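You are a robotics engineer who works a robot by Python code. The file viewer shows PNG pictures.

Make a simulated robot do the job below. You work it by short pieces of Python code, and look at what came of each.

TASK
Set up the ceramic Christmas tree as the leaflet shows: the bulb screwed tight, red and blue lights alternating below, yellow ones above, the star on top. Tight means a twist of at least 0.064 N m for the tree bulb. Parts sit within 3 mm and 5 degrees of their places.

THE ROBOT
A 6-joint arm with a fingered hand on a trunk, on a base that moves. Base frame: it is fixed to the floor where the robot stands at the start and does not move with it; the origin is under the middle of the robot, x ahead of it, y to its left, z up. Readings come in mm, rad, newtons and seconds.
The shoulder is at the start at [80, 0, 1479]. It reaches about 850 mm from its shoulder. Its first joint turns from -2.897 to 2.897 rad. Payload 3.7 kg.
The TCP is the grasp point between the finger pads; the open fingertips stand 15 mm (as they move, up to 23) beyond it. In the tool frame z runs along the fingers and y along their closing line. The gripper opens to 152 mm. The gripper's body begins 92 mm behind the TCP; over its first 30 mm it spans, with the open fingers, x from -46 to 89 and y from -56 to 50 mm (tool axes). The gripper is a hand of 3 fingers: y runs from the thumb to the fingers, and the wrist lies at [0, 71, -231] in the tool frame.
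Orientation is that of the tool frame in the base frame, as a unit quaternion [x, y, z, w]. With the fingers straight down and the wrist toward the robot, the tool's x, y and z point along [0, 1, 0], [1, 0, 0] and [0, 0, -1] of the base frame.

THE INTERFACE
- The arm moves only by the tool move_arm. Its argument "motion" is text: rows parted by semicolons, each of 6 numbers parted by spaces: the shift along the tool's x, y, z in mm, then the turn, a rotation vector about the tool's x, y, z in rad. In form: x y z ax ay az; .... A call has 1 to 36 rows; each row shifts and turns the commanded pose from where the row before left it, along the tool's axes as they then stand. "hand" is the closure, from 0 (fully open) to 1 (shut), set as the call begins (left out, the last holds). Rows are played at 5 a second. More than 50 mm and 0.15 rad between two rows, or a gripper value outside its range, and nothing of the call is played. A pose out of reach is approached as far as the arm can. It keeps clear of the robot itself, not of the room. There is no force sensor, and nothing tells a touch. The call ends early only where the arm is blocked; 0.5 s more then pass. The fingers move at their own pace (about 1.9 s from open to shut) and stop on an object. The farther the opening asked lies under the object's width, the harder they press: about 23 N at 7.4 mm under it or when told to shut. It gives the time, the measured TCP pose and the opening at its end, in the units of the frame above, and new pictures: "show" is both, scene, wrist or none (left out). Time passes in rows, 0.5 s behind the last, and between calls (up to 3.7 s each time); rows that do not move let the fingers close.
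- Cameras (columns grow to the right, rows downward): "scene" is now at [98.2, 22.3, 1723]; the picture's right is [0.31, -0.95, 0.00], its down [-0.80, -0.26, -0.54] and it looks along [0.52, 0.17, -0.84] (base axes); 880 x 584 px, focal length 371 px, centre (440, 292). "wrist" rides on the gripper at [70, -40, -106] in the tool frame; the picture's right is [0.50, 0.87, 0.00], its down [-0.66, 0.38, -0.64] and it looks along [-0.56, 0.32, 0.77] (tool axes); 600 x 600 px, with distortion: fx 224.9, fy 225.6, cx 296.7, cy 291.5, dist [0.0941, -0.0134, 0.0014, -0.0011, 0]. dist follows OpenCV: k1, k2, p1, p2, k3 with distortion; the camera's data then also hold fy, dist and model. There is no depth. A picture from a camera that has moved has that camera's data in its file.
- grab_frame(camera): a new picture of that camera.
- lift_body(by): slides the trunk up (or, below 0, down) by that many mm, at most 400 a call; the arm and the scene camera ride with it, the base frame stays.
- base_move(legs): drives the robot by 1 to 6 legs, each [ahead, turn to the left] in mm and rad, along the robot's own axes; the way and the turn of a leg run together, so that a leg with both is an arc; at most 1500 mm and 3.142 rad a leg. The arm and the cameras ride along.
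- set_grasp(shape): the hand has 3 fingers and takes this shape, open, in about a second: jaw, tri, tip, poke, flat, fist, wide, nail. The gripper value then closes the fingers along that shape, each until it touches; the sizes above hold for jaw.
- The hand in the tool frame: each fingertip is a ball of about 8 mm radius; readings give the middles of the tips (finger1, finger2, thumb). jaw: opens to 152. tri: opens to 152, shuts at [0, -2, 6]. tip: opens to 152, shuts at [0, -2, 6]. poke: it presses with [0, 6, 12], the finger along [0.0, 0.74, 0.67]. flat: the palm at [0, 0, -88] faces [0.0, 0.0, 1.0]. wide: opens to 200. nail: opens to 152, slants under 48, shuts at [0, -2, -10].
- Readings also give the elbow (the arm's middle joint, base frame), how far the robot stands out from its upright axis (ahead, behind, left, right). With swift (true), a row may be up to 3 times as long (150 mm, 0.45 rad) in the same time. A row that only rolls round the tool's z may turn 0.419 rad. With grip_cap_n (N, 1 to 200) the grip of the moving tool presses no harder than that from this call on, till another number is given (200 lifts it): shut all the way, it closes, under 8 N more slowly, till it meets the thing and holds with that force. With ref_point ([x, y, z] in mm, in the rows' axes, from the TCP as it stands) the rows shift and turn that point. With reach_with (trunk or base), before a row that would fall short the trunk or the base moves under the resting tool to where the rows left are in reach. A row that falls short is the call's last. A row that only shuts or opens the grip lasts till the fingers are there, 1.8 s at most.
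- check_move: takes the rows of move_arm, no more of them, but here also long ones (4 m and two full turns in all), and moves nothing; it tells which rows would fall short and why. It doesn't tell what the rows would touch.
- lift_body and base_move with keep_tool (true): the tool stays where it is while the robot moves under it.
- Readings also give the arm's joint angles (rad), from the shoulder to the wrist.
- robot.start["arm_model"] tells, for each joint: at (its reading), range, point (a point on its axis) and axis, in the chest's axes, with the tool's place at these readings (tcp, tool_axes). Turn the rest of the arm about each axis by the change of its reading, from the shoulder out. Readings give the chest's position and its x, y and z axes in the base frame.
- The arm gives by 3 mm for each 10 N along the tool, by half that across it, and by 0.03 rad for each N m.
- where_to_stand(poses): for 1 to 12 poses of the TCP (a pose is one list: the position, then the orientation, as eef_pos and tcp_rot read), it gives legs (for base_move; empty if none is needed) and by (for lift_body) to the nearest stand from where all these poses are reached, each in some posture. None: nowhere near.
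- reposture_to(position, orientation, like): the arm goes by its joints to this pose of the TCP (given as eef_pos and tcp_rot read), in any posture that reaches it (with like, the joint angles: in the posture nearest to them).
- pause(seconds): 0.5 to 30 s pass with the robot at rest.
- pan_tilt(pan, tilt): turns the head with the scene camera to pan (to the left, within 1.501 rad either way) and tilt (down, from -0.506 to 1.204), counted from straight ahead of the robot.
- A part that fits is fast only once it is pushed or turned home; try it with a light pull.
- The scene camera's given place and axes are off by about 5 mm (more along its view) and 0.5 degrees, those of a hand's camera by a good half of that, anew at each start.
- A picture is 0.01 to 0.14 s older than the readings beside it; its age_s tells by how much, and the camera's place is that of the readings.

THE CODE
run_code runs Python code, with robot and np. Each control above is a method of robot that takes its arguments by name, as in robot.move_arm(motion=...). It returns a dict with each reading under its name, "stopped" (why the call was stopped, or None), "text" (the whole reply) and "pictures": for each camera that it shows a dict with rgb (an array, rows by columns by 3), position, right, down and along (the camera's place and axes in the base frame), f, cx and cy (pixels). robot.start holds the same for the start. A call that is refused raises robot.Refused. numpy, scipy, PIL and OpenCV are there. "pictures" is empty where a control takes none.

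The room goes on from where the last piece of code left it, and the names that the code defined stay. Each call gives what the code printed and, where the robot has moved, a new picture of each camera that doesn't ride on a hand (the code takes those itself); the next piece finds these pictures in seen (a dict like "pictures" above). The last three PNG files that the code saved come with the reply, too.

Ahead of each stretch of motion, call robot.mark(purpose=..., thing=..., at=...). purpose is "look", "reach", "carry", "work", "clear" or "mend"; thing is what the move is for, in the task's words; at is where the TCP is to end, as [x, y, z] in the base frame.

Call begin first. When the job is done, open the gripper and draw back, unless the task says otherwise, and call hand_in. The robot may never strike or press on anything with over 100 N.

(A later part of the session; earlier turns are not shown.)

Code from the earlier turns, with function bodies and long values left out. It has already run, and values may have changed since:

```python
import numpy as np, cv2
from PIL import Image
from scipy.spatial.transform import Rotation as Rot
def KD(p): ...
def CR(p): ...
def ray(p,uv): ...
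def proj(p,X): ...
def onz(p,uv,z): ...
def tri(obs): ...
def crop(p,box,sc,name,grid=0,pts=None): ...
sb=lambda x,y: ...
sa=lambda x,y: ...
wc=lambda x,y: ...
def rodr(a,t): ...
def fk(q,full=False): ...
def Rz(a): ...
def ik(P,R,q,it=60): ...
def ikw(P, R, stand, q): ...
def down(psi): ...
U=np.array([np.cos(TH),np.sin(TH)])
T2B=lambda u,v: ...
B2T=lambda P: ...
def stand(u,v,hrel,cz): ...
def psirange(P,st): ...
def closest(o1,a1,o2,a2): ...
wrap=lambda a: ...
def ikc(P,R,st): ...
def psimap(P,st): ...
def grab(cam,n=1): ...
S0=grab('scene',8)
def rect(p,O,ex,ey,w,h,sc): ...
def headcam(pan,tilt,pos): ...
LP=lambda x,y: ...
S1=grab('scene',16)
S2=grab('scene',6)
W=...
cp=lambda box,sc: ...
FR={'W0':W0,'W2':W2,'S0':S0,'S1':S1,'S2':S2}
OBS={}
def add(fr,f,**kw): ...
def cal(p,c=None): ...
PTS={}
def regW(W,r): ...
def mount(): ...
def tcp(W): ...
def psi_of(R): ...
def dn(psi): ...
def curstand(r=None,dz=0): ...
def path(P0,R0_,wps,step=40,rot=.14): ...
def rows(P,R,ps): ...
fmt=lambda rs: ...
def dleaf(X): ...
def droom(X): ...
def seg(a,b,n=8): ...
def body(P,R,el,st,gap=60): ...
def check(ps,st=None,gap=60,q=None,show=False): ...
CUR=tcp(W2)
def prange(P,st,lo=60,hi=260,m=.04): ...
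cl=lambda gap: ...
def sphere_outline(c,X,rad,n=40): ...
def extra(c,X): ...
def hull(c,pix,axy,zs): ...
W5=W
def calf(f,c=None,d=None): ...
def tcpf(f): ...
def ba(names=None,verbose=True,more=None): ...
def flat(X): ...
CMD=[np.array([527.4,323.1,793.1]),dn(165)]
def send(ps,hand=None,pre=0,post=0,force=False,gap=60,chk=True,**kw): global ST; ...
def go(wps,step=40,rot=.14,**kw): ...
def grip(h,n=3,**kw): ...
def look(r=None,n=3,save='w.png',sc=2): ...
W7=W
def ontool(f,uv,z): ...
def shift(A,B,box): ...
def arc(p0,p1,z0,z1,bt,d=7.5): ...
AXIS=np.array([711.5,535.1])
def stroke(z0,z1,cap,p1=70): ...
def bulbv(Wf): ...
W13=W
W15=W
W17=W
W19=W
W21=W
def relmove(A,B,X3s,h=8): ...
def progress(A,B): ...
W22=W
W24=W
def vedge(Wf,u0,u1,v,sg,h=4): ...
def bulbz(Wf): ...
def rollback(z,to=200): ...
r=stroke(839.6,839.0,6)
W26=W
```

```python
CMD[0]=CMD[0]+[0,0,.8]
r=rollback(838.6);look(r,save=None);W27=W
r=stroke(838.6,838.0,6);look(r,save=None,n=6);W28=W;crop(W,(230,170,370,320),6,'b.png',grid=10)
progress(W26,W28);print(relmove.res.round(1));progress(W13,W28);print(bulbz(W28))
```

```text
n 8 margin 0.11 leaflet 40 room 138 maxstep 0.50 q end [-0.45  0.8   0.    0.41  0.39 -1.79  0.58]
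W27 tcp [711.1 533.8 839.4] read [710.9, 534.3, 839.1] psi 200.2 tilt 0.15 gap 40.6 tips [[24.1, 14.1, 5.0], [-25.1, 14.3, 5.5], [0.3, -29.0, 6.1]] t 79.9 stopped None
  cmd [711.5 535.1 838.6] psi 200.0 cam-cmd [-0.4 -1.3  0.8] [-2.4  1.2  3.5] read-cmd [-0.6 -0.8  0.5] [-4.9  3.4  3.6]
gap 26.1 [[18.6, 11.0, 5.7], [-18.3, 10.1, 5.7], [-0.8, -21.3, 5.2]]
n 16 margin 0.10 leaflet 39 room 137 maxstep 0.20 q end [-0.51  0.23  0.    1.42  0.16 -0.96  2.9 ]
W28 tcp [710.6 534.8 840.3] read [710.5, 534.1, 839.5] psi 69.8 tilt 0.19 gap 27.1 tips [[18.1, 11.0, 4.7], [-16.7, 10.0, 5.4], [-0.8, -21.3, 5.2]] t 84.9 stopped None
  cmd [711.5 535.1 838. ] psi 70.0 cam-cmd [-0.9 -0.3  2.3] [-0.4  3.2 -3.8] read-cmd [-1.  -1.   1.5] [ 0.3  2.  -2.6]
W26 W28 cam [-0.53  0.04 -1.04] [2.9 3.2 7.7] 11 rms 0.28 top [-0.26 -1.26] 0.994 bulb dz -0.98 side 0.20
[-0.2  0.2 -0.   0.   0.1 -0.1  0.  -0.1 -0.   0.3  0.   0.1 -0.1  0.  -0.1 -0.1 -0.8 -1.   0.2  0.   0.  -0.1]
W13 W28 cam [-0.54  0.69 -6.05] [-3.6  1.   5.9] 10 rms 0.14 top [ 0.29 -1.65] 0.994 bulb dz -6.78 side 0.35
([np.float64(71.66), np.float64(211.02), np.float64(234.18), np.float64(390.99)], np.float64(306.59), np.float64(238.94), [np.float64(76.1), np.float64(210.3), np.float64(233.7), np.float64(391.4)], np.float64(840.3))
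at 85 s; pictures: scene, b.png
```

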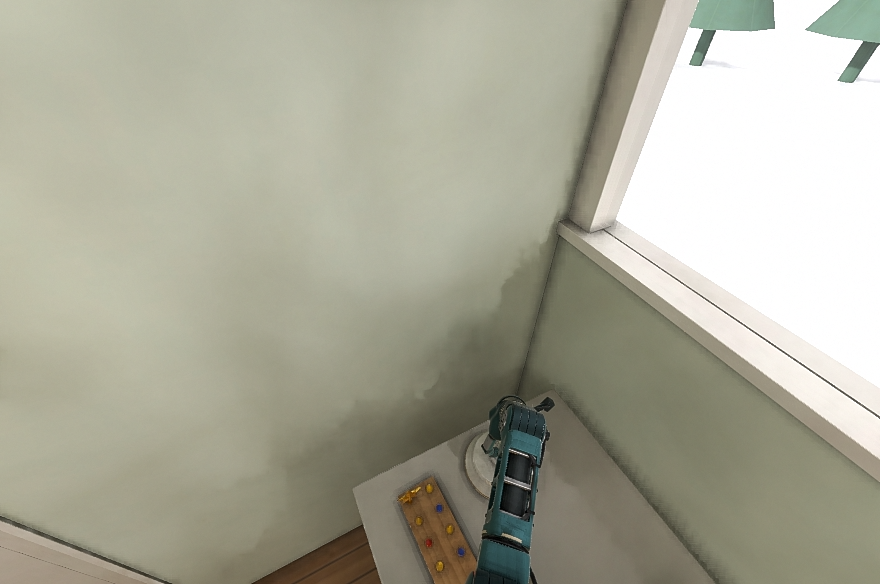

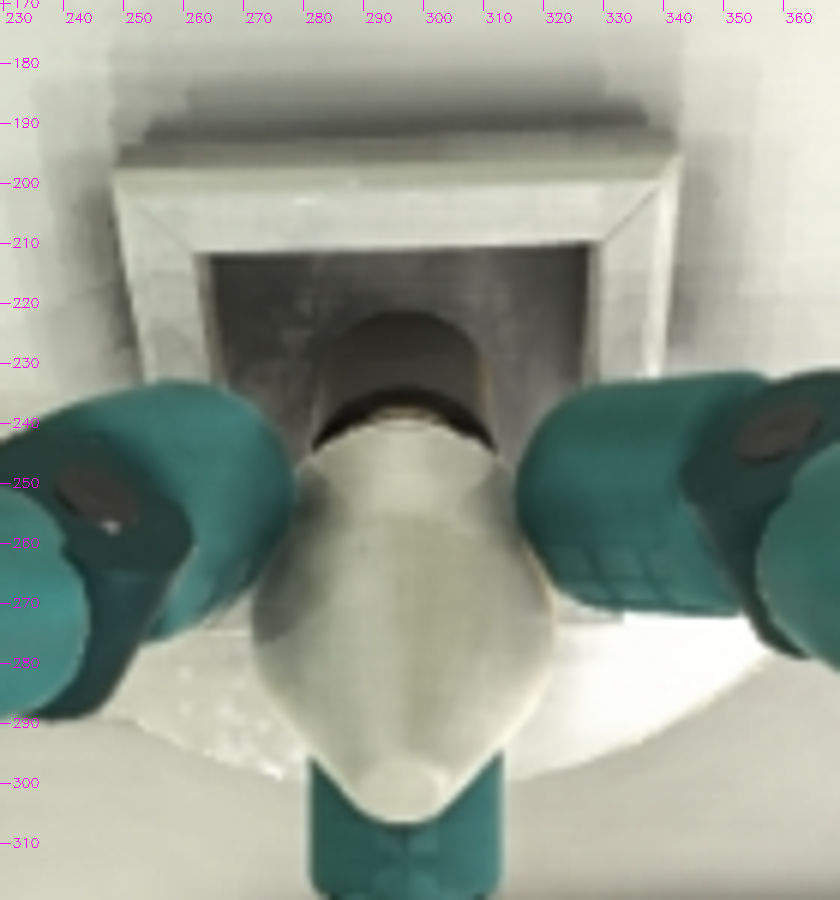

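```python
CMD[0]=CMD[0]+[0,0,1.2]
r=rollback(837.6);look(r,save=None);W29=W
r=stroke(837.6,837.0,6);look(r,save=None,n=6);W30=W;crop(W,(230,170,370,320),6,'b.png',grid=10)
progress(W28,W30);print(relmove.res.round(1));progress(W13,W30);print(bulbz(W30))
```

```text
n 8 margin 0.10 leaflet 40 room 138 maxstep 0.50 q end [-0.45  0.8   0.    0.39  0.39 -1.78  0.58]
W29 tcp [712.5 533.9 838.7] read [712.7, 534.3, 839.1] psi 199.8 tilt 0.15 gap 40.4 tips [[25.2, 13.8, 5.7], [-24.9, 13.8, 6.9], [-0.1, -29.4, 6.4]] t 88.1 stopped None
  cmd [711.5 535.1 837.6] psi 200.0 cam-cmd [ 1.  -1.2  1.1] [ 2.4 -0.9 -2.9] read-cmd [ 1.2 -0.8  1.5] [ 1.6 -1.1 -0.9]
gap 25.7 [[18.7, 11.0, 6.2], [-17.5, 10.0, 5.6], [-0.1, -22.6, 6.4]]
n 16 margin 0.11 leaflet 39 room 138 maxstep 0.20 q end [-0.51  0.23  0.    1.41  0.16 -0.96  2.9 ]
W30 tcp [711.5 533.5 837.5] read [711.6, 533.2, 836.9] psi 69.8 tilt 0.08 gap 27.6 tips [[16.7, 10.3, 5.9], [-17.5, 10.0, 5.6], [-0.1, -22.6, 6.4]] t 93.0 stopped None
  cmd [711.5 535.1 837. ] psi 70.0 cam-cmd [ 0.  -1.6  0.5] [ 1.2 -0.7 -4.2] read-cmd [ 0.1 -1.9 -0.1] [ 0.3  2.  -4.9]
W28 W30 cam [ 0.83 -1.1  -1.66] [-0.3  2.2 -5.6] 12 rms 0.23 top [-1.85  2.75] 0.99 bulb dz -0.05 side -0.28
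[ 0.  -0.1 -0.1  0.   0.2 -0.  -0.   0.3  0.  -0.2 -0.3 -0.5 -0.1 -0.   0.   0.1  0.1  0.2  0.5  0.6 -0.1 -0.1  0.   0. ]
W13 W30 cam [ 0.26 -0.17 -7.79] [-5.9  2.7 -0.8] 10 rms 0.40 top [-1.58  1.08] 0.993 bulb dz -6.98 side -0.27
([np.float64(71.96), np.float64(212.4), np.float64(235.73), np.float64(391.52)], np.float64(309.48), np.float64(240.98), [np.float64(78.6), np.float64(213.2), np.float64(236.8), np.float64(394.0)], np.float64(837.5))
at 93 s; pictures: scene, b.png
```

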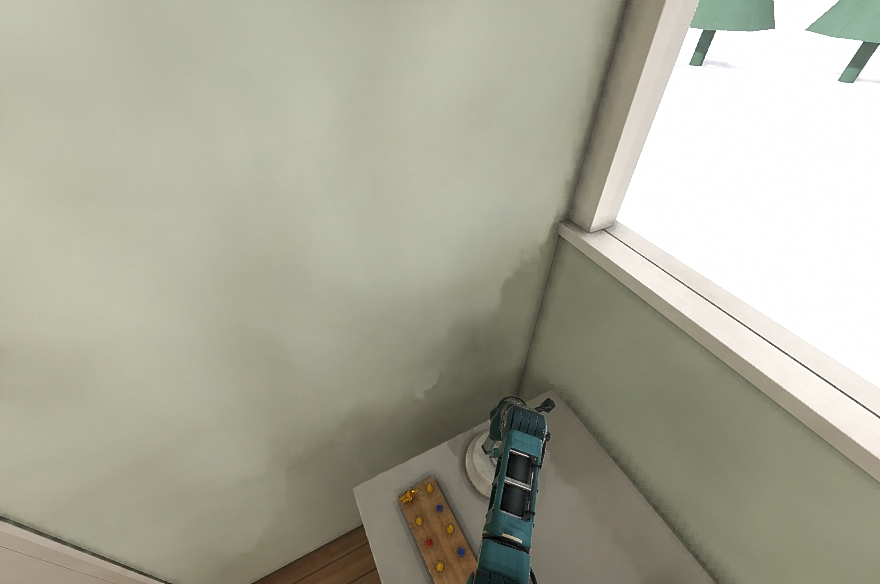

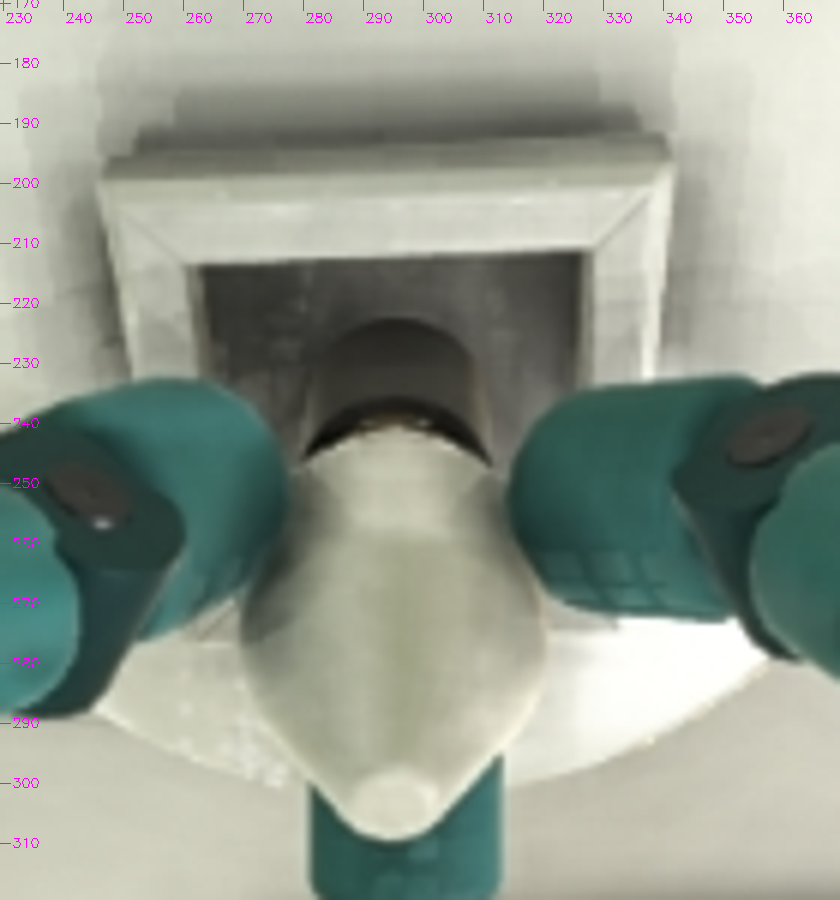

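```python
r=rollback(837.4,to=114);look(r,save=None);W31=W
robot.mark(purpose='work',thing='tree bulb',at=[AXIS[0],AXIS[1],837.4])
grip(1.0,n=2,grip_cap_n=12);look(save=None);W32=W
r=send(arc(114,70,837.4,837.4,np.zeros(3),6.3)[1:]);look(r,save=None,n=6);W33=W;crop(W,(230,170,370,320),6,'a.png',grid=10)
progress(W30,W33);print(relmove.res.round(1));print(bulbz(W33))
robot.mark(purpose='clear',thing='tree bulb',at=[AXIS[0],AXIS[1],837.4])
r=grip(cl(56),n=1);look(r,save='b.png',n=6);W34=W
progress(W33,W34);print(relmove.res.round(1));print(bulbz(W34))
```

```text
n 4 margin 0.11 leaflet 40 room 171 maxstep 0.51 q end [-0.41  0.34  0.    1.25  0.63 -1.28  1.97]
W31 tcp [711.4 533.7 839.1] read [711.2, 535.1, 838.3] psi 114.1 tilt 0.28 gap 41.3 tips [[24.3, 13.4, 6.2], [-24.6, 14.3, 5.7], [0.3, -28.1, 6.1]] t 95.1 stopped None
  cmd [711.5 535.1 837.4] psi 114.0 cam-cmd [-0.1 -1.4  1.7] [4.7 1.  1.3] read-cmd [-0.3  0.   0.9] [ 6.3 -0.7  0.2]
W32 tcp [712.7 533.6 836.8] read [712.2, 535.2, 836.7] psi 113.8 tilt 0.22 gap 26.9 tips [[17.8, 10.1, 5.8], [-16.8, 10.2, 6.2], [-0.7, -21.9, 5.3]] t 96.4 stopped None
  cmd [711.5 535.1 837.4] psi 114.0 cam-cmd [ 1.2 -1.5 -0.6] [ 3.1  2.4 -3.2] read-cmd [ 0.7  0.1 -0.7] [ 3.5  2.8 -4.1]
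n 7 margin 0.11 leaflet 40 room 177 maxstep 0.15 q end [-0.51  0.23  0.    1.41  0.16 -0.96  2.9 ]
W33 tcp [711.7 534.7 837.5] read [712.0, 534.0, 837.1] psi 70.0 tilt 0.23 gap 25.6 tips [[17.3, 10.1, 4.5], [-16.8, 10.2, 6.2], [-0.1, -20.0, 5.8]] t 98.3 stopped None
  cmd [711.5 535.1 837.4] psi 70.0 cam-cmd [ 0.2 -0.4  0.1] [-3.2  2.3 -0.7] read-cmd [ 0.5 -1.1 -0.3] [-3.6  2.7 -2.6]
W30 W33 cam [ 0.07  0.49 -0.1 ] [-2.3  1.8  3.7] 12 rms 0.47 top [ 0.31 -0.4 ] 0.995 bulb dz -0.18 side 0.26
[-0.1  0.   0.1 -0.   0.  -0.   0.   0.   1.7 -1.4  0.1  0.1  0.1 -0.2 -0.2 -0.2 -0.1  0.1 -0.1  0.   0.1  0.  -0.  -0. ]
([np.float64(71.65), np.float64(211.85), np.float64(235.54), np.float64(390.95)], np.float64(308.84), np.float64(240.29), [np.float64(78.5), np.float64(213.6), np.float64(237.1), np.float64(393.2)], np.float64(837.5))
W34 tcp [713.6 534.8 838.5] read [712.9, 534.2, 838.0] psi 69.7 tilt 0.15 gap 55.9 tips [[30.9, 17.7, 5.9], [-32.5, 17.7, 6.0], [-0.5, -35.9, 6.4]] t 99.6 stopped None
  cmd [711.5 535.1 837.4] psi 70.0 cam-cmd [ 2.1 -0.3  1.1] [-2.3  1.2 -5.6] read-cmd [ 1.4 -0.9  0.6] [-2.3 -1.6 -4.9]
W33 W34 cam [0.77 0.1  0.66] [ 1.1 -3.4 -4.3] 9 rms 0.20 top [0.76 1.38] 0.967 bulb dz 0.31 side 0.04
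[-0.1 -0.   0.1 -0.  -0.   0.2 -0.   0.7 -0.  -0.1  0.2  0.   0.1 -0.2 -0.   0.   0.   0. ]
([np.float64(80.56), np.float64(213.96), np.float64(236.98), np.float64(391.52)], np.float64(310.53), np.float64(241.94), [np.float64(83.4), np.float64(216.0), np.float64(239.2), np.float64(393.3)], np.float64(838.5))
at 100 s; pictures: scene, a.png, b.png
```

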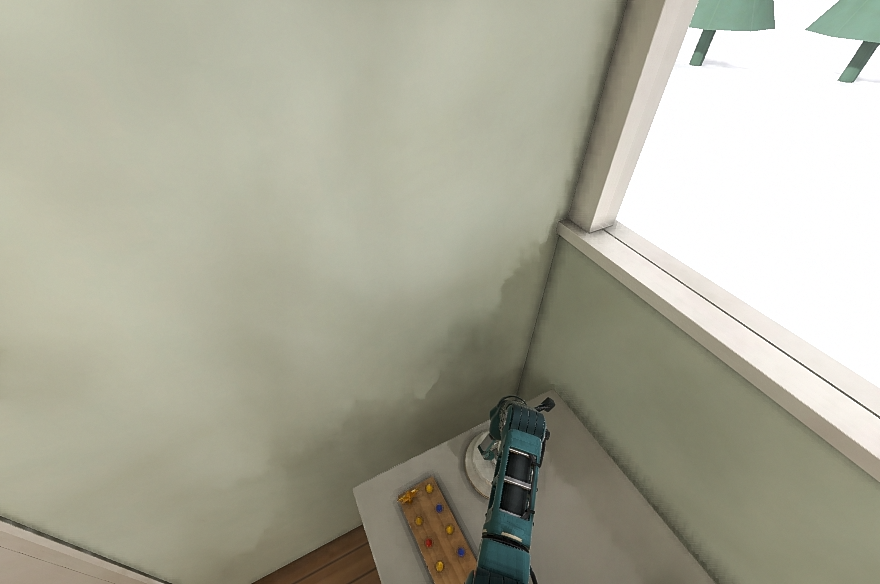

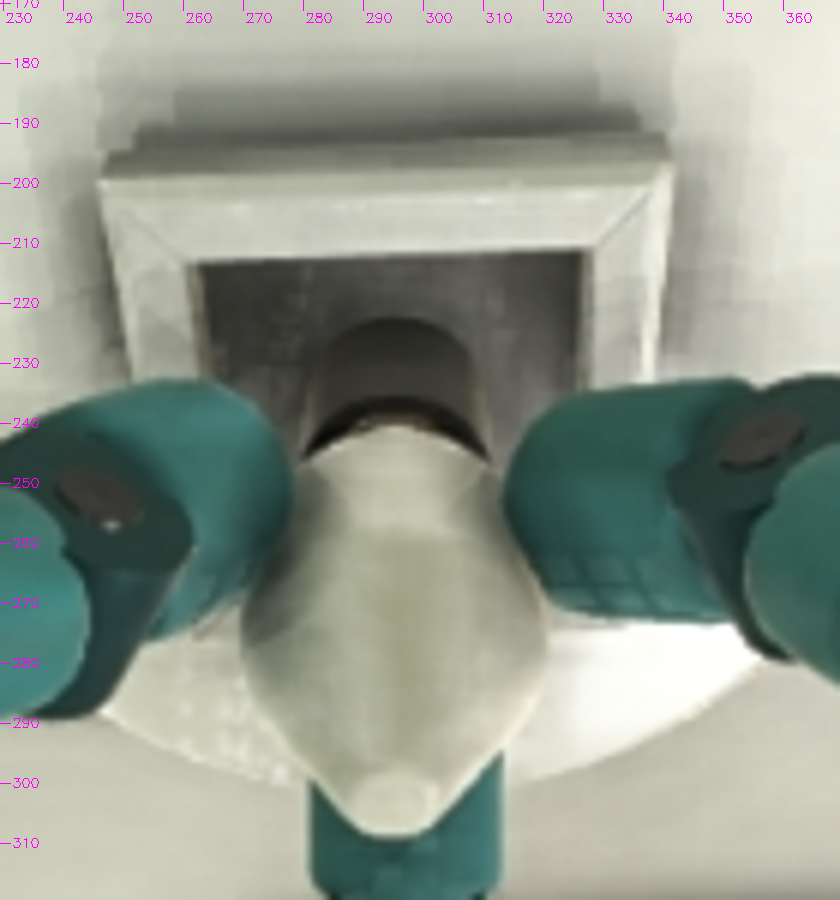

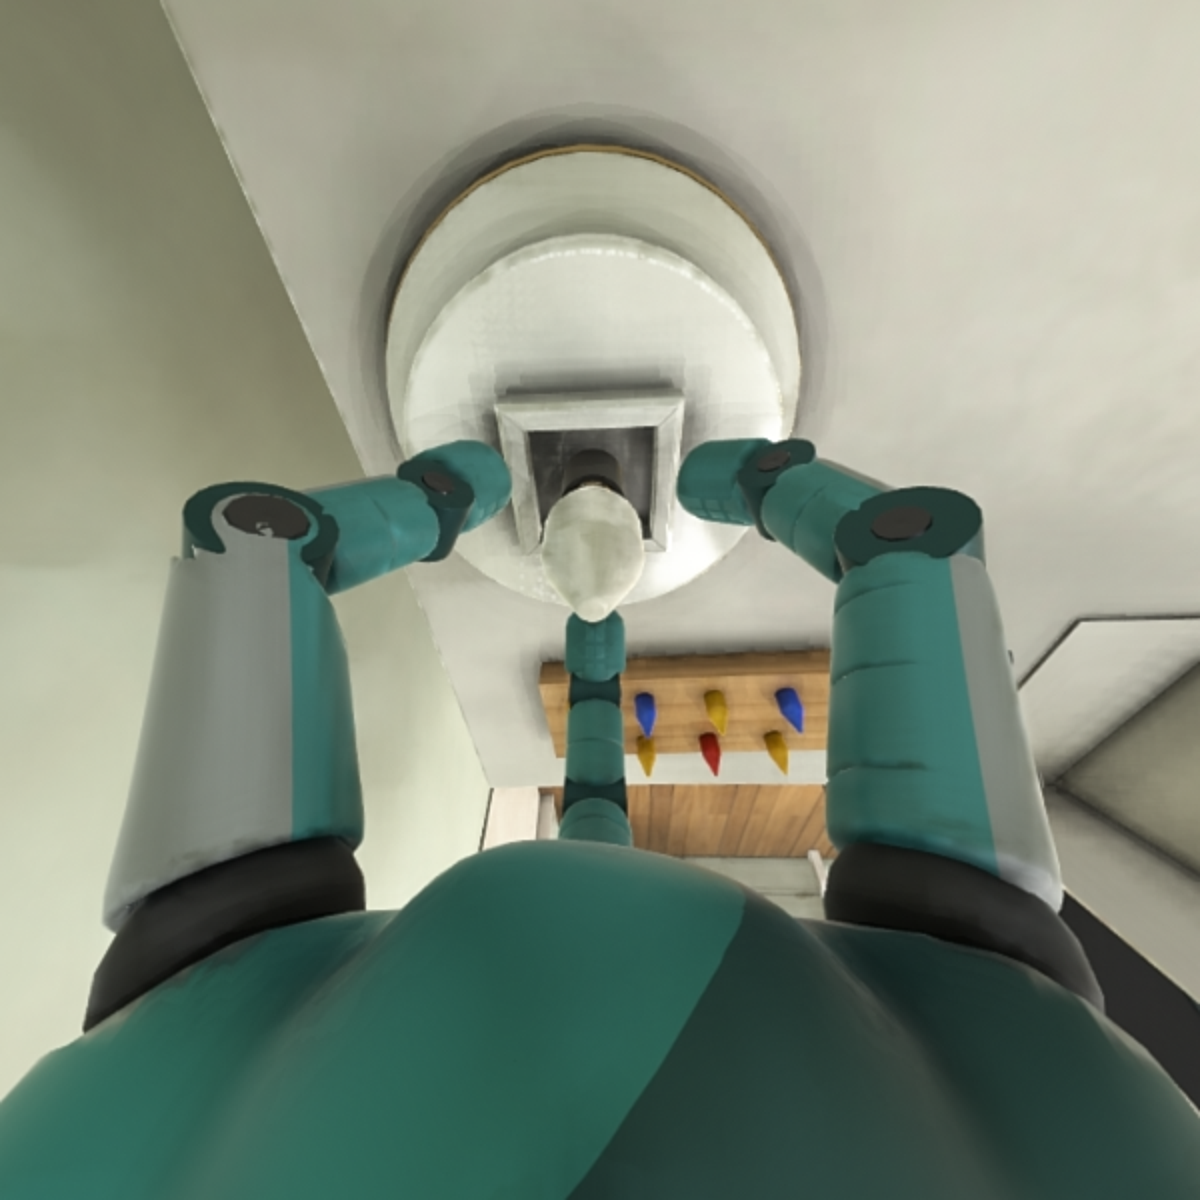

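```python
robot.mark(purpose='look',thing='lower tree part',at=CMD[0].tolist())
r=robot.pan_tilt(pan=-0.4,tilt=1.0);ST=r
S3=grab('scene',8);FR['S3']=S3;S3['name']='S3'
for n,X in dict(low=[870,88,800],up=[940,-222,800]).items():
    u,v=proj(S3,X);print(u,v)
u,v=proj(S3,[870,88,800]);B1=(int(u)-70,int(v)-70,int(u)+70,int(v)+70);crop(S3,B1,8,'a.png',grid=10)
u,v=proj(S3,[940,-222,800]);B2=(int(u)-50,int(v)-50,int(u)+50,int(v)+50);crop(S3,B2,10,'b.png',grid=10);print(B1,B2)
```

```text
473.84239217620296 363.233314580462
600.2141722153534 349.7666055398787
(403, 293, 543, 433) (550, 299, 650, 399)
at 101 s; pictures: scene, a.png, b.png
```

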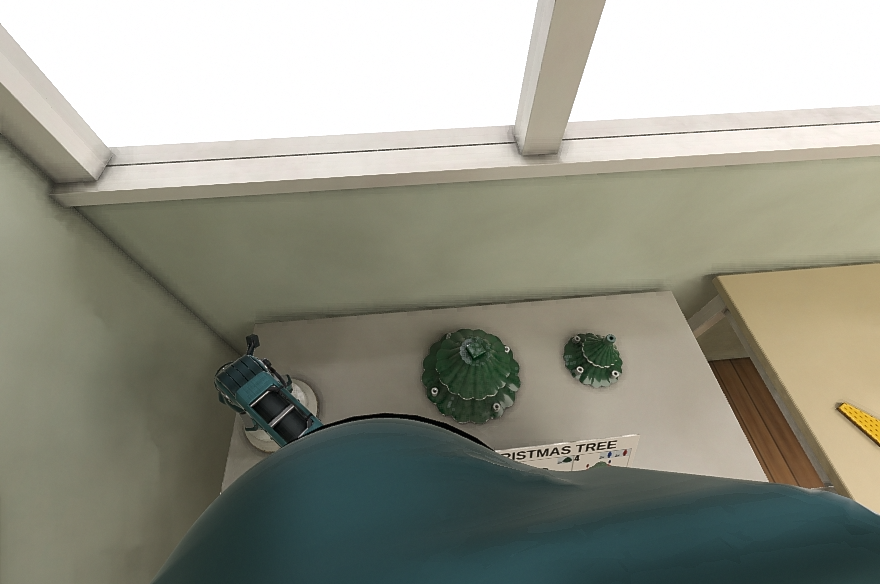

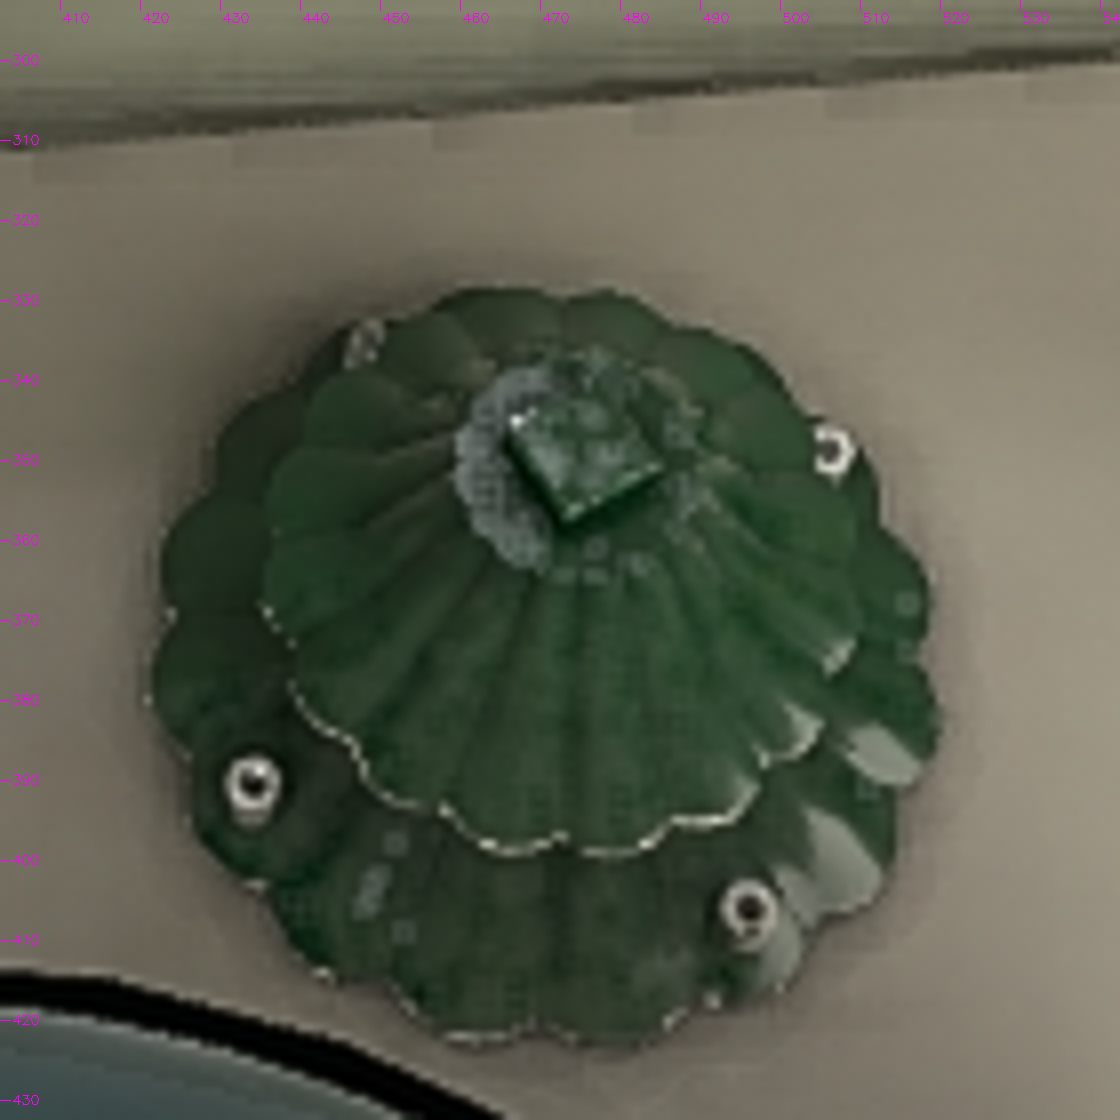

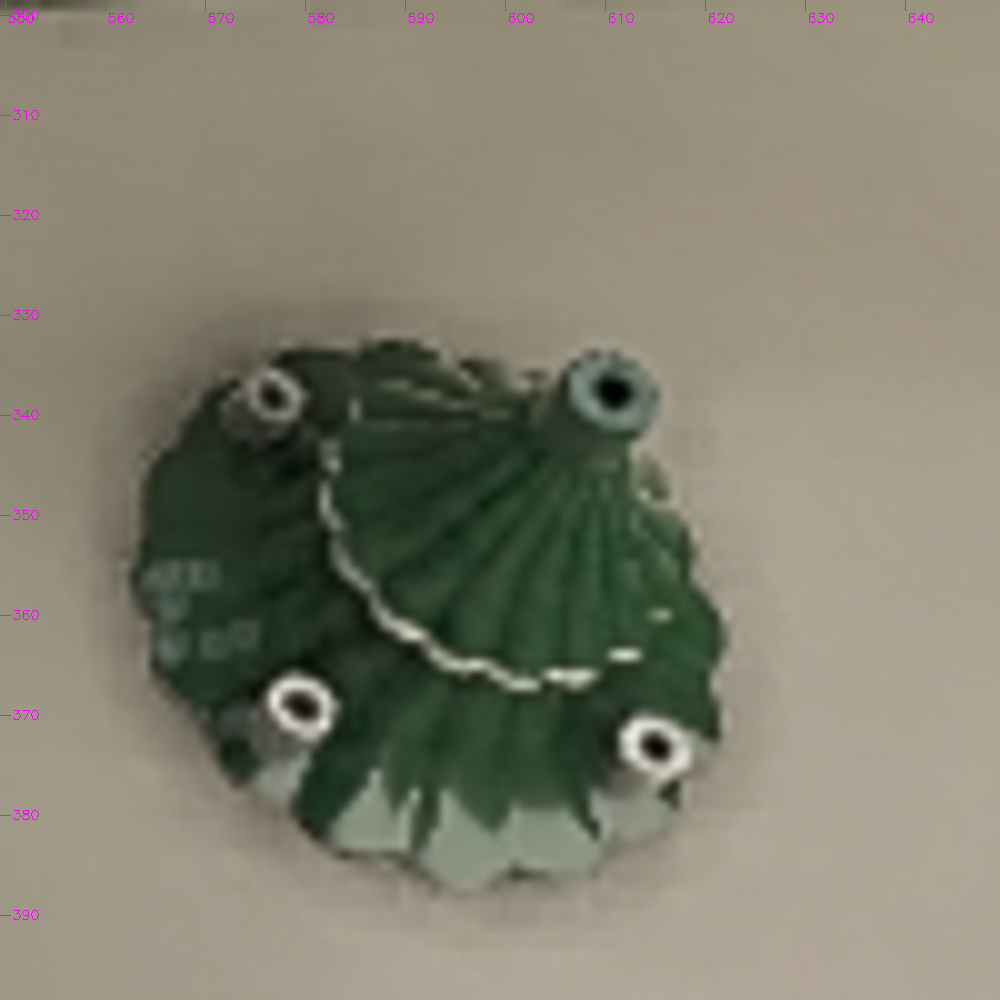

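```python
crop(S1,(570,360,800,510),6,'a.png',grid=10)
a=np.array(Image.fromarray(W7['rgb']).crop((210,365,340,435)).resize((1300,700),Image.BICUBIC));Image.fromarray(a).save('b.png')
crop(W5,(370,360,600,540),6,'c.png',grid=10)
```

```text
at 101 s; pictures: a.png, b.png, c.png
```

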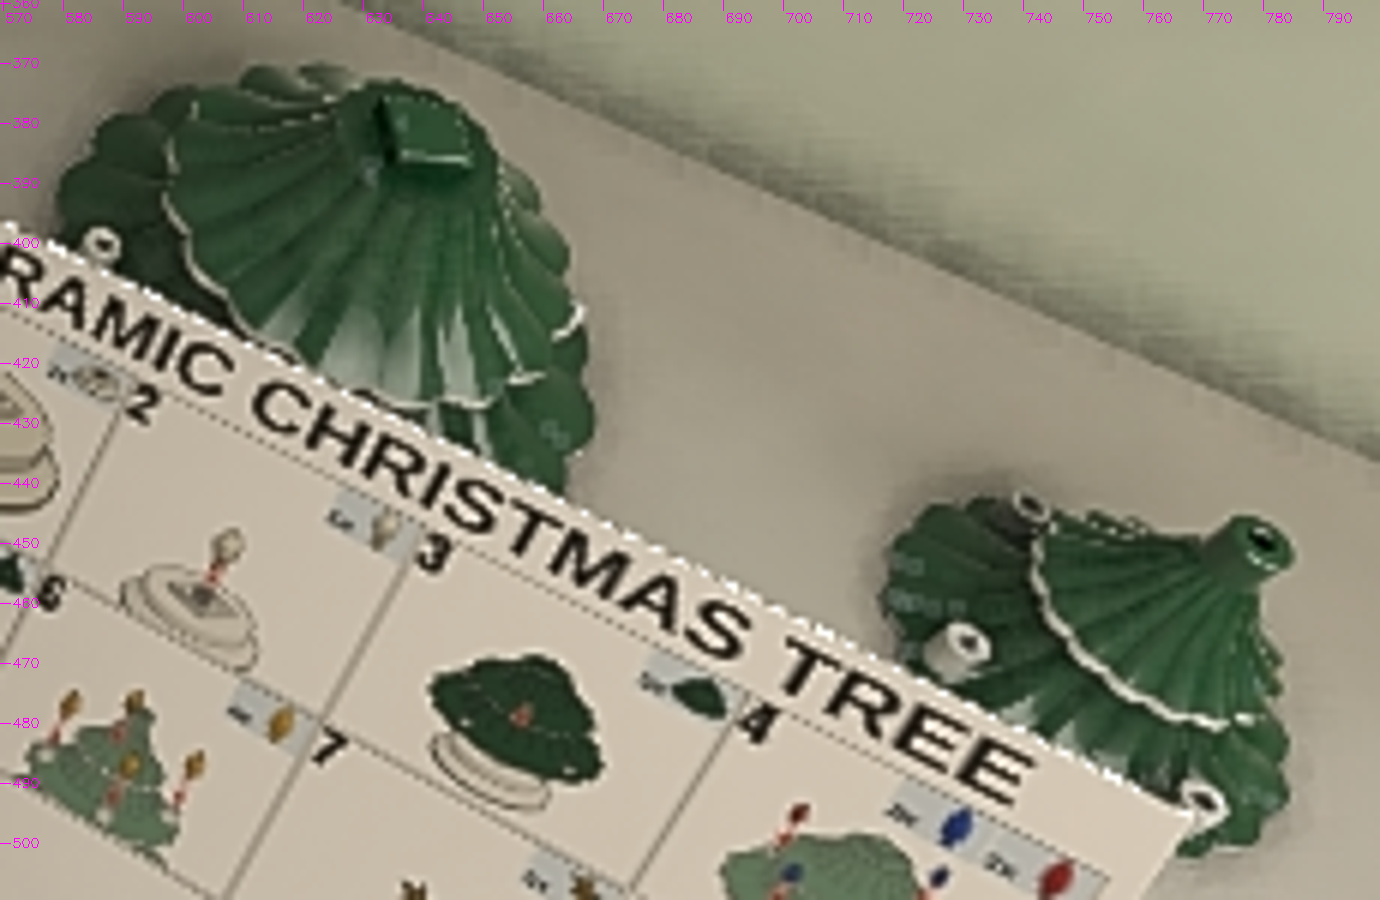

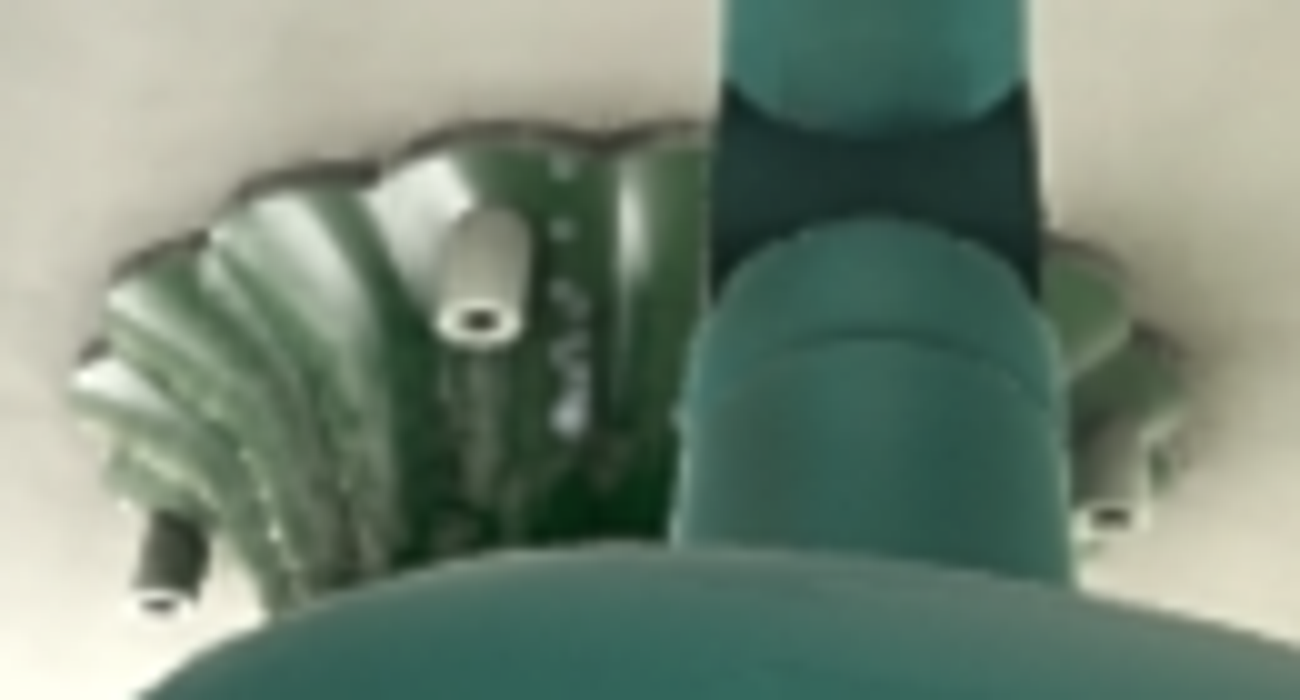

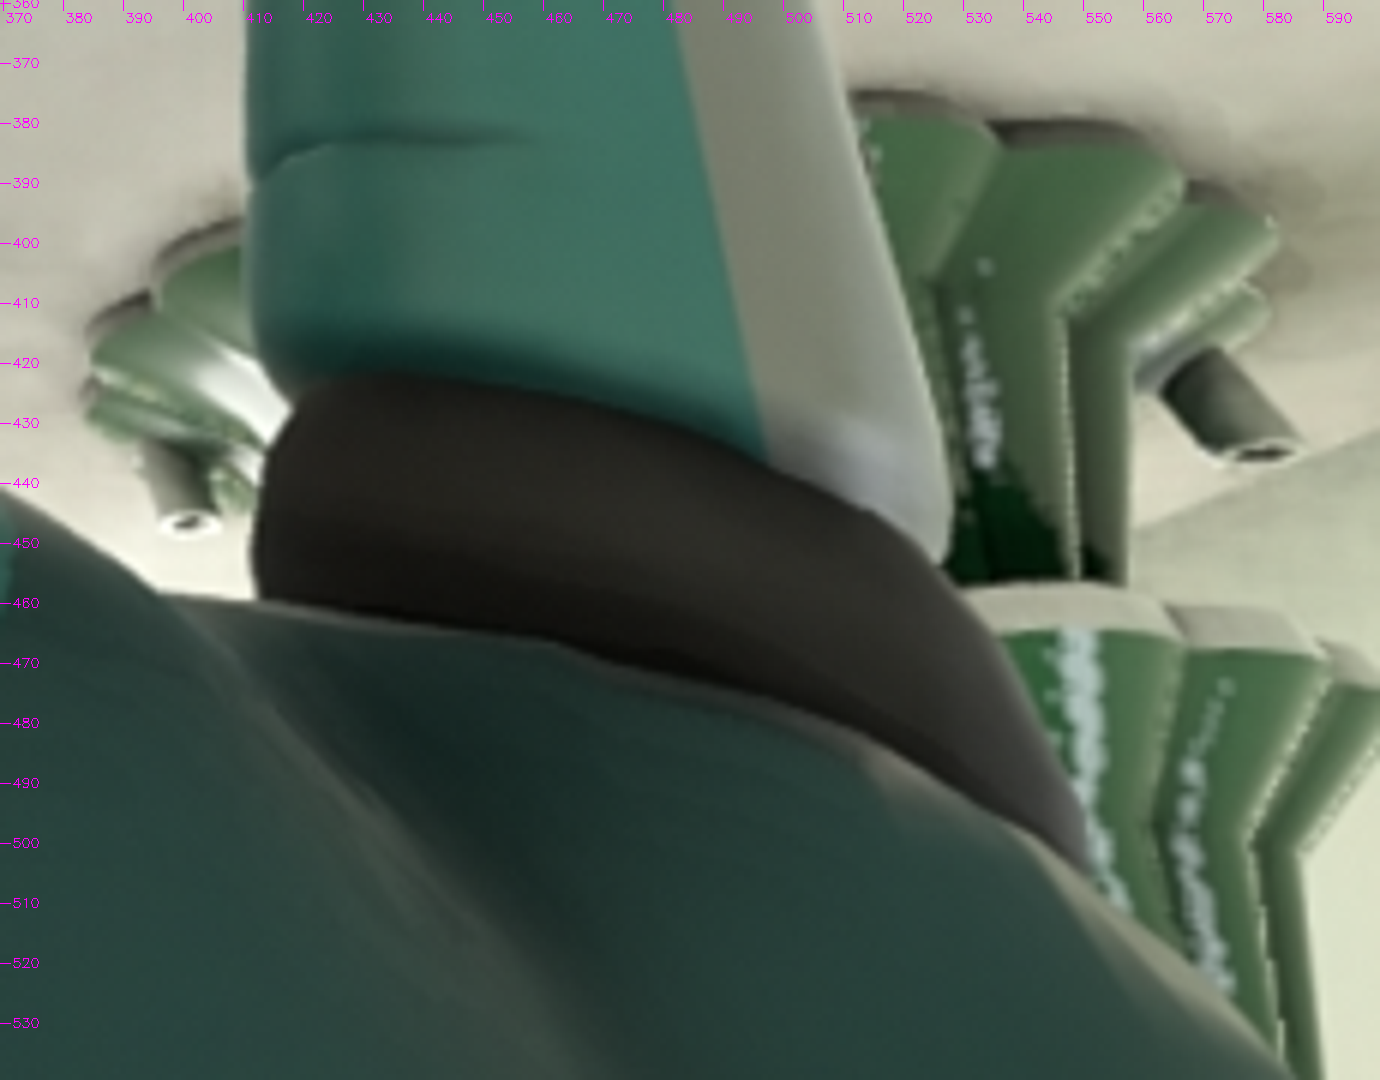

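```python
S0['name']='S0';S1['name']='S1';S2['name']='S2'
add('S3',cp((403,293),8),LA=(254,783),LB=(748,908),LC=(832,451),LD=(363,343),PL=(512,420),PN=(570,516),PR=(662,466),PF=(605,372))
add('S3',cp((550,299),10),UT=(614,390),UA=(302,706),UB=(656,746),UD=(275,396))
add('S1',cp((570,360),6),LA=(101,243),PL=(385,100),PN=(402,160),PR=(472,161),PF=(450,102),UT=(1262,543),UA=(968,642),UB=(1203,799),UD=(1031,504))
add('S0',cp((445,215),8),LA=(143,402),PL=(380,110),PN=(410,168),PR=(488,147),UT=(1287,228),UA=(1070,446),UB=(1292,502),UD=(1096,283))
add('W7',cp((210,365),10),LA=(479,318),LB=(160,603),LD=(1110,516))
add('W5',cp((370,360),6),LB=(188,522),LD=(1256,452))
ba(more=flat,verbose=['LA','LB','LD','PL','PN','PR','PF','UT','UA','UB','UD','sock'])
c=calf('S3');zl=np.mean([PTS[k][2] for k in('LA','LB','LD')]);PTS['LC']=onz(c,OBS['LC']['S3'],zl)
LCEN=np.mean([PTS[k] for k in('LA','LB','LC','LD')],0);print('LC',PTS['LC'],'centre',LCEN)
pol=lambda X,O:(round(float(np.hypot(*(X-O)[:2])),1),round(float(np.degrees(np.arctan2(*(X-O)[1::-1])))%360,1))
print([pol(PTS[k],LCEN) for k in('LA','LB','LC','LD')])
PC=np.mean([PTS[k] for k in('PL','PN','PR','PF')],0);print(PC,[pol(PTS[k],PC) for k in('PL','PN','PR','PF')])
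print([pol(PTS[k],PTS['UT']) for k in('UA','UB','UD')])
f=cp((403,293),8)
# rims: circle through near rim points, height where it is concentric with the holders
for nm,pp in dict(rim2=[(265,603),(300,710),(390,800),(510,853),(615,855),(730,820),(805,745),(850,655)],rim1=[(150,700),(200,830),(325,975),(470,1042),(610,1045),(770,995),(880,890),(935,730)],top=[(457,470),(480,545),(560,583),(650,570),(690,510),(698,430),(470,410)]).items():
    best=min(((np.std([np.hypot(*(onz(c,f(*p),z)-LCEN)[:2]) for p in pp]),z,np.mean([np.hypot(*(onz(c,f(*p),z)-LCEN)[:2]) for p in pp])) for z in range(735,930)));print(nm,best)
f=cp((550,299),10)
for nm,pp in dict(rim2=[(325,490),(345,570),(405,632),(460,665),(520,685),(575,678),(625,655),(660,615)],rim1=[(133,580),(160,680),(240,780),(345,850),(465,888),(570,880),(680,810),(725,640)]).items():
    best=min(((np.std([np.hypot(*(onz(c,f(*p),z)-PTS['UT'])[:2]) for p in pp]),z,np.mean([np.hypot(*(onz(c,f(*p),z)-PTS['UT'])[:2]) for p in pp])) for z in range(735,930)));print('U',nm,best)
```

```text
W [-0.255  2.35   2.149] [-1.043 -1.084 -1.745] sd [0.107 1.907 2.066] [1.989 1.05  1.883]
S [-1.125 -0.804  1.279] [-1.376 -0.103 -5.865]
{'W2': (0.18, [0.1, -0.2, 0.1]), 'W0': (0.21, [0.3, 0.4, -0.1]), 'W3': (0.22, [0.2, -0.3, 0.5]), 'W7': (0.18, [0.0, 0.8, 0.5]), 'S1': (0.37, [0.0, -0.0, -0.0]), 'W4': (0.34, [-0.6, -0.4, -0.4]), 'W5': (0.21, [0.0, -0.3, -0.7]), 'S2': (0.18, [0.1, 0.0, 0.1]), 'S3': (0.21, [-0.0, 0.1, 0.1]), 'S0': (0.14, [-0.0, -0.0, -0.1])}
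big []
sock [711.6 534.7 810.4] [0.9 1.  2.8]
LA [802.1 177.5 769.7] [1.1 1.4 2.9]
LB [782.2  28.4 770.8] [1.1 1.7 3. ]
LD [951.1 159.2 771.5] [1.5 1.6 3. ]
PL [877.6 112.5 883.6] [2.9 1.5 4.9]
PN [848.8  93.9 888. ] [2.7 1.5 4.8]
PR [864.   70.4 893.9] [2.8 1.6 4.8]
PF [891.8  89.4 890.6] [3.4 1.8 5.8]
UT [ 944.7 -222.6  865.5] [3.2 2.5 4.9]
UA [ 899.6 -178.2  766.7] [3.  2.3 5.2]
UB [ 898.7 -264.3  768. ] [3.  2.6 5.2]
UD [ 984.5 -177.7  769.3] [3.6 2.5 5.7]
LC [931.278   6.096 770.67 ] centre [866.647  92.779 770.67 ]
[(106.5, 127.3), (106.2, 217.3), (108.1, 306.7), (107.4, 38.2)]
[870.555  91.556 889.031] [(22.1, 71.4), (21.8, 173.8), (22.1, 252.8), (21.3, 354.2)]
[(63.3, 135.4), (62.1, 222.2), (60.0, 48.5)]
rim2 (np.float64(0.5267728981415166), 811, np.float64(89.37060696753748))
rim1 (np.float64(0.9265106835052166), 744, np.float64(125.9076888619472))
top (np.float64(1.1605229327421265), 881, np.float64(34.96382360041305))
U rim2 (np.float64(0.48839558822613305), 790, np.float64(42.56470229362475))
U rim1 (np.float64(0.530880138110894), 739, np.float64(76.82866003722398))
at 101 s; pictures: none, as the robot has not moved
```

```python
st=curstand(dz=70)
for nm,P in dict(pick=[867,93,895],hov=[867,93,960],lift=[867,93,1030],over=[*AXIS,1030],place=[*AXIS,945]).items(): print(nm,prange(P,st,lo=-10,hi=200))
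q=check(path([*AXIS,907],dn(70),[([760,400,950],dn(56)),([867,93,950],dn(37.3))]),st,show=True)
q=check(path([867,93,950],dn(37.3),[([867,93,895],dn(37.3)),([867,93,930],dn(37.3)),([800,290,1030],dn(67)),([*AXIS,1030],dn(102.3)),([*AXIS,945],dn(102.3))]),st,q=q,show=True)
```

```text
pick (0, 116, 118)
hov (0, 90, 92)
lift (2, 70, 70)
over (72, 150, 80)
place (70, 184, 116)
[724. 501. 918.] 66 [-0.45  0.16  0.    1.55  0.15 -1.02  2.9 ] 0.1 [ 543.  221. 1148.] 100
[736. 468. 928.] 63 [-0.37  0.1   0.    1.67  0.16 -1.08  2.9 ] 0.11 [ 535.  202. 1143.] 100
[748. 434. 939.] 60 [-0.29  0.05  0.    1.77  0.17 -1.14  2.88] 0.12 [ 528.  186. 1140.] 103
[760. 400. 950.] 56 [-0.19  0.01  0.    1.85  0.19 -1.19  2.85] 0.15 [ 521.  174. 1139.] 106
[772. 366. 950.] 54 [-0.08 -0.03  0.    1.89  0.24 -1.21  2.78] 0.22 [ 514.  164. 1138.] 109
[784. 332. 950.] 52 [ 0.04 -0.05  0.    1.92  0.29 -1.23  2.7 ] 0.3 [ 508.  157. 1137.] 110
[796. 298. 950.] 50 [ 0.16 -0.06  0.    1.93  0.34 -1.26  2.62] 0.38 [ 506.  154. 1137.] 110
[808. 264. 950.] 48 [ 0.28 -0.06  0.    1.93  0.39 -1.29  2.54] 0.46 [ 506.  152. 1137.] 110
[819. 229. 950.] 46 [ 0.4  -0.05  0.    1.92  0.44 -1.32  2.46] 0.54 [ 511.  151. 1137.] 109
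[831. 195. 950.] 44 [ 0.52 -0.02  0.    1.89  0.48 -1.35  2.39] 0.61 [ 520.  149. 1138.] 108
[843. 161. 950.] 41 [ 0.62  0.01  0.    1.85  0.51 -1.38  2.33] 0.63 [ 531.  145. 1139.] 105
[855. 127. 950.] 39 [ 0.72  0.06  0.    1.8   0.54 -1.4   2.27] 0.61 [ 545.  138. 1141.] 100
[867.  93. 950.] 37 [ 0.81  0.11  0.    1.73  0.56 -1.42  2.22] 0.59 [ 561.  128. 1144.] 97
n 13 margin 0.10 leaflet 97 room 112 maxstep 0.13 q end [ 0.81  0.11  0.    1.73  0.56 -1.42  2.22]
[867.  93. 922.] 37 [ 0.81  0.1   0.    1.64  0.57 -1.33  2.17] 0.68 [ 559.  128. 1144.] 97
[867.  93. 895.] 37 [ 0.81  0.1   0.    1.53  0.59 -1.24  2.11] 0.77 [ 559.  128. 1144.] 94
[867.  93. 930.] 37 [ 0.81  0.1   0.    1.66  0.57 -1.35  2.18] 0.65 [ 559.  128. 1144.] 97
[856. 126. 947.] 42 [ 0.73  0.07  0.    1.77  0.56 -1.42  2.22] 0.59 [ 548.  136. 1141.] 99
[845. 159. 963.] 47 [ 0.65  0.04  0.    1.87  0.56 -1.48  2.25] 0.53 [ 541.  142. 1140.] 101
[834. 192. 980.] 52 [ 0.55  0.03  0.    1.95  0.55 -1.53  2.29] 0.47 [ 536.  147. 1139.] 102
[822. 224. 997.] 57 [ 0.45  0.02  0.    2.02  0.55 -1.58  2.34] 0.42 [ 535.  151. 1139.] 102
[ 811.  257. 1013.] 62 [ 0.35  0.04  0.    2.07  0.54 -1.63  2.38] 0.38 [ 538.  157. 1140.] 100
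[ 800.  290. 1030.] 67 [ 0.24  0.06  0.    2.11  0.53 -1.68  2.43] 0.33 [ 545.  163. 1141.] 97
[ 787.  325. 1030.] 72 [ 0.13  0.07  0.    2.1   0.52 -1.67  2.45] 0.34 [ 547.  171. 1142.] 97
[ 775.  360. 1030.] 77 [ 0.02  0.09  0.    2.07  0.51 -1.65  2.46] 0.36 [ 550.  180. 1143.] 95
[ 762.  395. 1030.] 82 [-0.09  0.12  0.    2.03  0.5  -1.64  2.47] 0.37 [ 556.  192. 1145.] 95
[ 749.  430. 1030.] 87 [-0.18  0.17  0.    1.98  0.49 -1.62  2.47] 0.39 [ 562.  207. 1149.] 95
[ 737.  465. 1030.] 92 [-0.27  0.22  0.    1.91  0.49 -1.6   2.46] 0.41 [ 568.  224. 1154.] 97
[ 724.  500. 1030.] 97 [-0.35  0.27  0.    1.82  0.5  -1.58  2.44] 0.43 [ 574.  245. 1160.] 103
[ 712.  535. 1030.] 102 [-0.43  0.34  0.    1.72  0.51 -1.55  2.41] 0.45 [ 579.  267. 1169.] 114
[ 712.  535. 1002.] 102 [-0.43  0.31  0.    1.64  0.51 -1.47  2.37] 0.54 [ 575.  261. 1166.] 110
[712. 535. 973.] 102 [-0.43  0.3   0.    1.56  0.52 -1.38  2.32] 0.63 [ 571.  256. 1164.] 108
[712. 535. 945.] 102 [-0.43  0.29  0.    1.47  0.53 -1.29  2.26] 0.72 [ 570.  254. 1162.] 107
n 19 margin 0.33 leaflet 94 room 90 maxstep 0.13 q end [-0.43  0.29  0.    1.47  0.53 -1.29  2.26]
at 101 s; pictures: none, as the robot has not moved
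```

```python
def resync(w=.7):
    Rr=Rot.from_quat(ST['tcp_rot']).as_matrix()
    dP=(CUR[0]+np.array(ST['eef_pos']))/2-CMD[0];dr=(Rot.from_matrix(CUR[1]@CMD[1].T).as_rotvec()+Rot.from_matrix(Rr@CMD[1].T).as_rotvec())/2
    CMD[0]=CMD[0]+w*dP;CMD[1]=Rot.from_rotvec(w*dr).as_matrix()@CMD[1]
resync()
robot.mark(purpose='clear',thing='tree bulb',at=(CMD[0]+[0,0,70]).tolist())
r=robot.lift_body(by=70);CMD[0]=CMD[0]+[0,0,70];look(r,save=None);W35=W;resync()
robot.mark(purpose='reach',thing='lower tree part',at=[867,93,935])
r=go([([750,425,945],dn(58)),([838,175,945],dn(42))],step=45);look(r,save='a.png');W36=W
r=go([([867,93,935],dn(37.3))],step=35);look(r,save='b.png');W37=W
```

```text
W35 tcp [713.4 534.8 908. ] read [713.5, 534.3, 908.2] psi 69.8 tilt 0.16 gap 56.2 tips [[30.9, 17.7, 5.9], [-32.5, 17.7, 6.0], [-0.5, -35.9, 6.4]] t 102.9 stopped None
  cmd [712.7 534.7 908. ] psi 69.8 cam-cmd [0.7 0.1 0.1] [-1.2  0.  -0.5] read-cmd [ 0.8 -0.4  0.2] [-0.5 -0.2 -1.2]
n 9 margin 0.09 leaflet 97 room 122 maxstep 0.15 q end [ 0.58 -0.    0.    1.86  0.49 -1.36  2.36]
W36 tcp [837.8 176.6 946.4] read [837.4, 175.6, 945.8] psi 42.0 tilt 0.62 gap 56.0 tips [[30.9, 17.7, 5.9], [-32.5, 17.7, 6.0], [-0.5, -35.9, 6.4]] t 105.1 stopped None
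  cmd [838. 175. 945.] psi 42.0 cam-cmd [-0.2  1.6  1.4] [10.8  1.4  0.4] read-cmd [-0.6  0.6  0.8] [11.6  1.4 -0.9]
n 3 margin 0.63 leaflet 94 room 122 maxstep 0.08 q end [ 0.81  0.1   0.    1.7   0.56 -1.38  2.2 ]
W37 tcp [863.6  92.7 932.5] read [864.1, 93.7, 933.6] psi 37.3 tilt 0.24 gap 56.0 tips [[30.9, 17.7, 5.9], [-32.5, 17.7, 6.0], [-0.5, -35.9, 6.4]] t 106.3 stopped None
  cmd [867.  93. 935.] psi 37.3 cam-cmd [-3.4 -0.3 -2.5] [ 3.9  1.2 -0.8] read-cmd [-2.9  0.7 -1.4] [ 1.8 -0.9 -3. ]
at 106 s; pictures: scene, a.png, b.png
```

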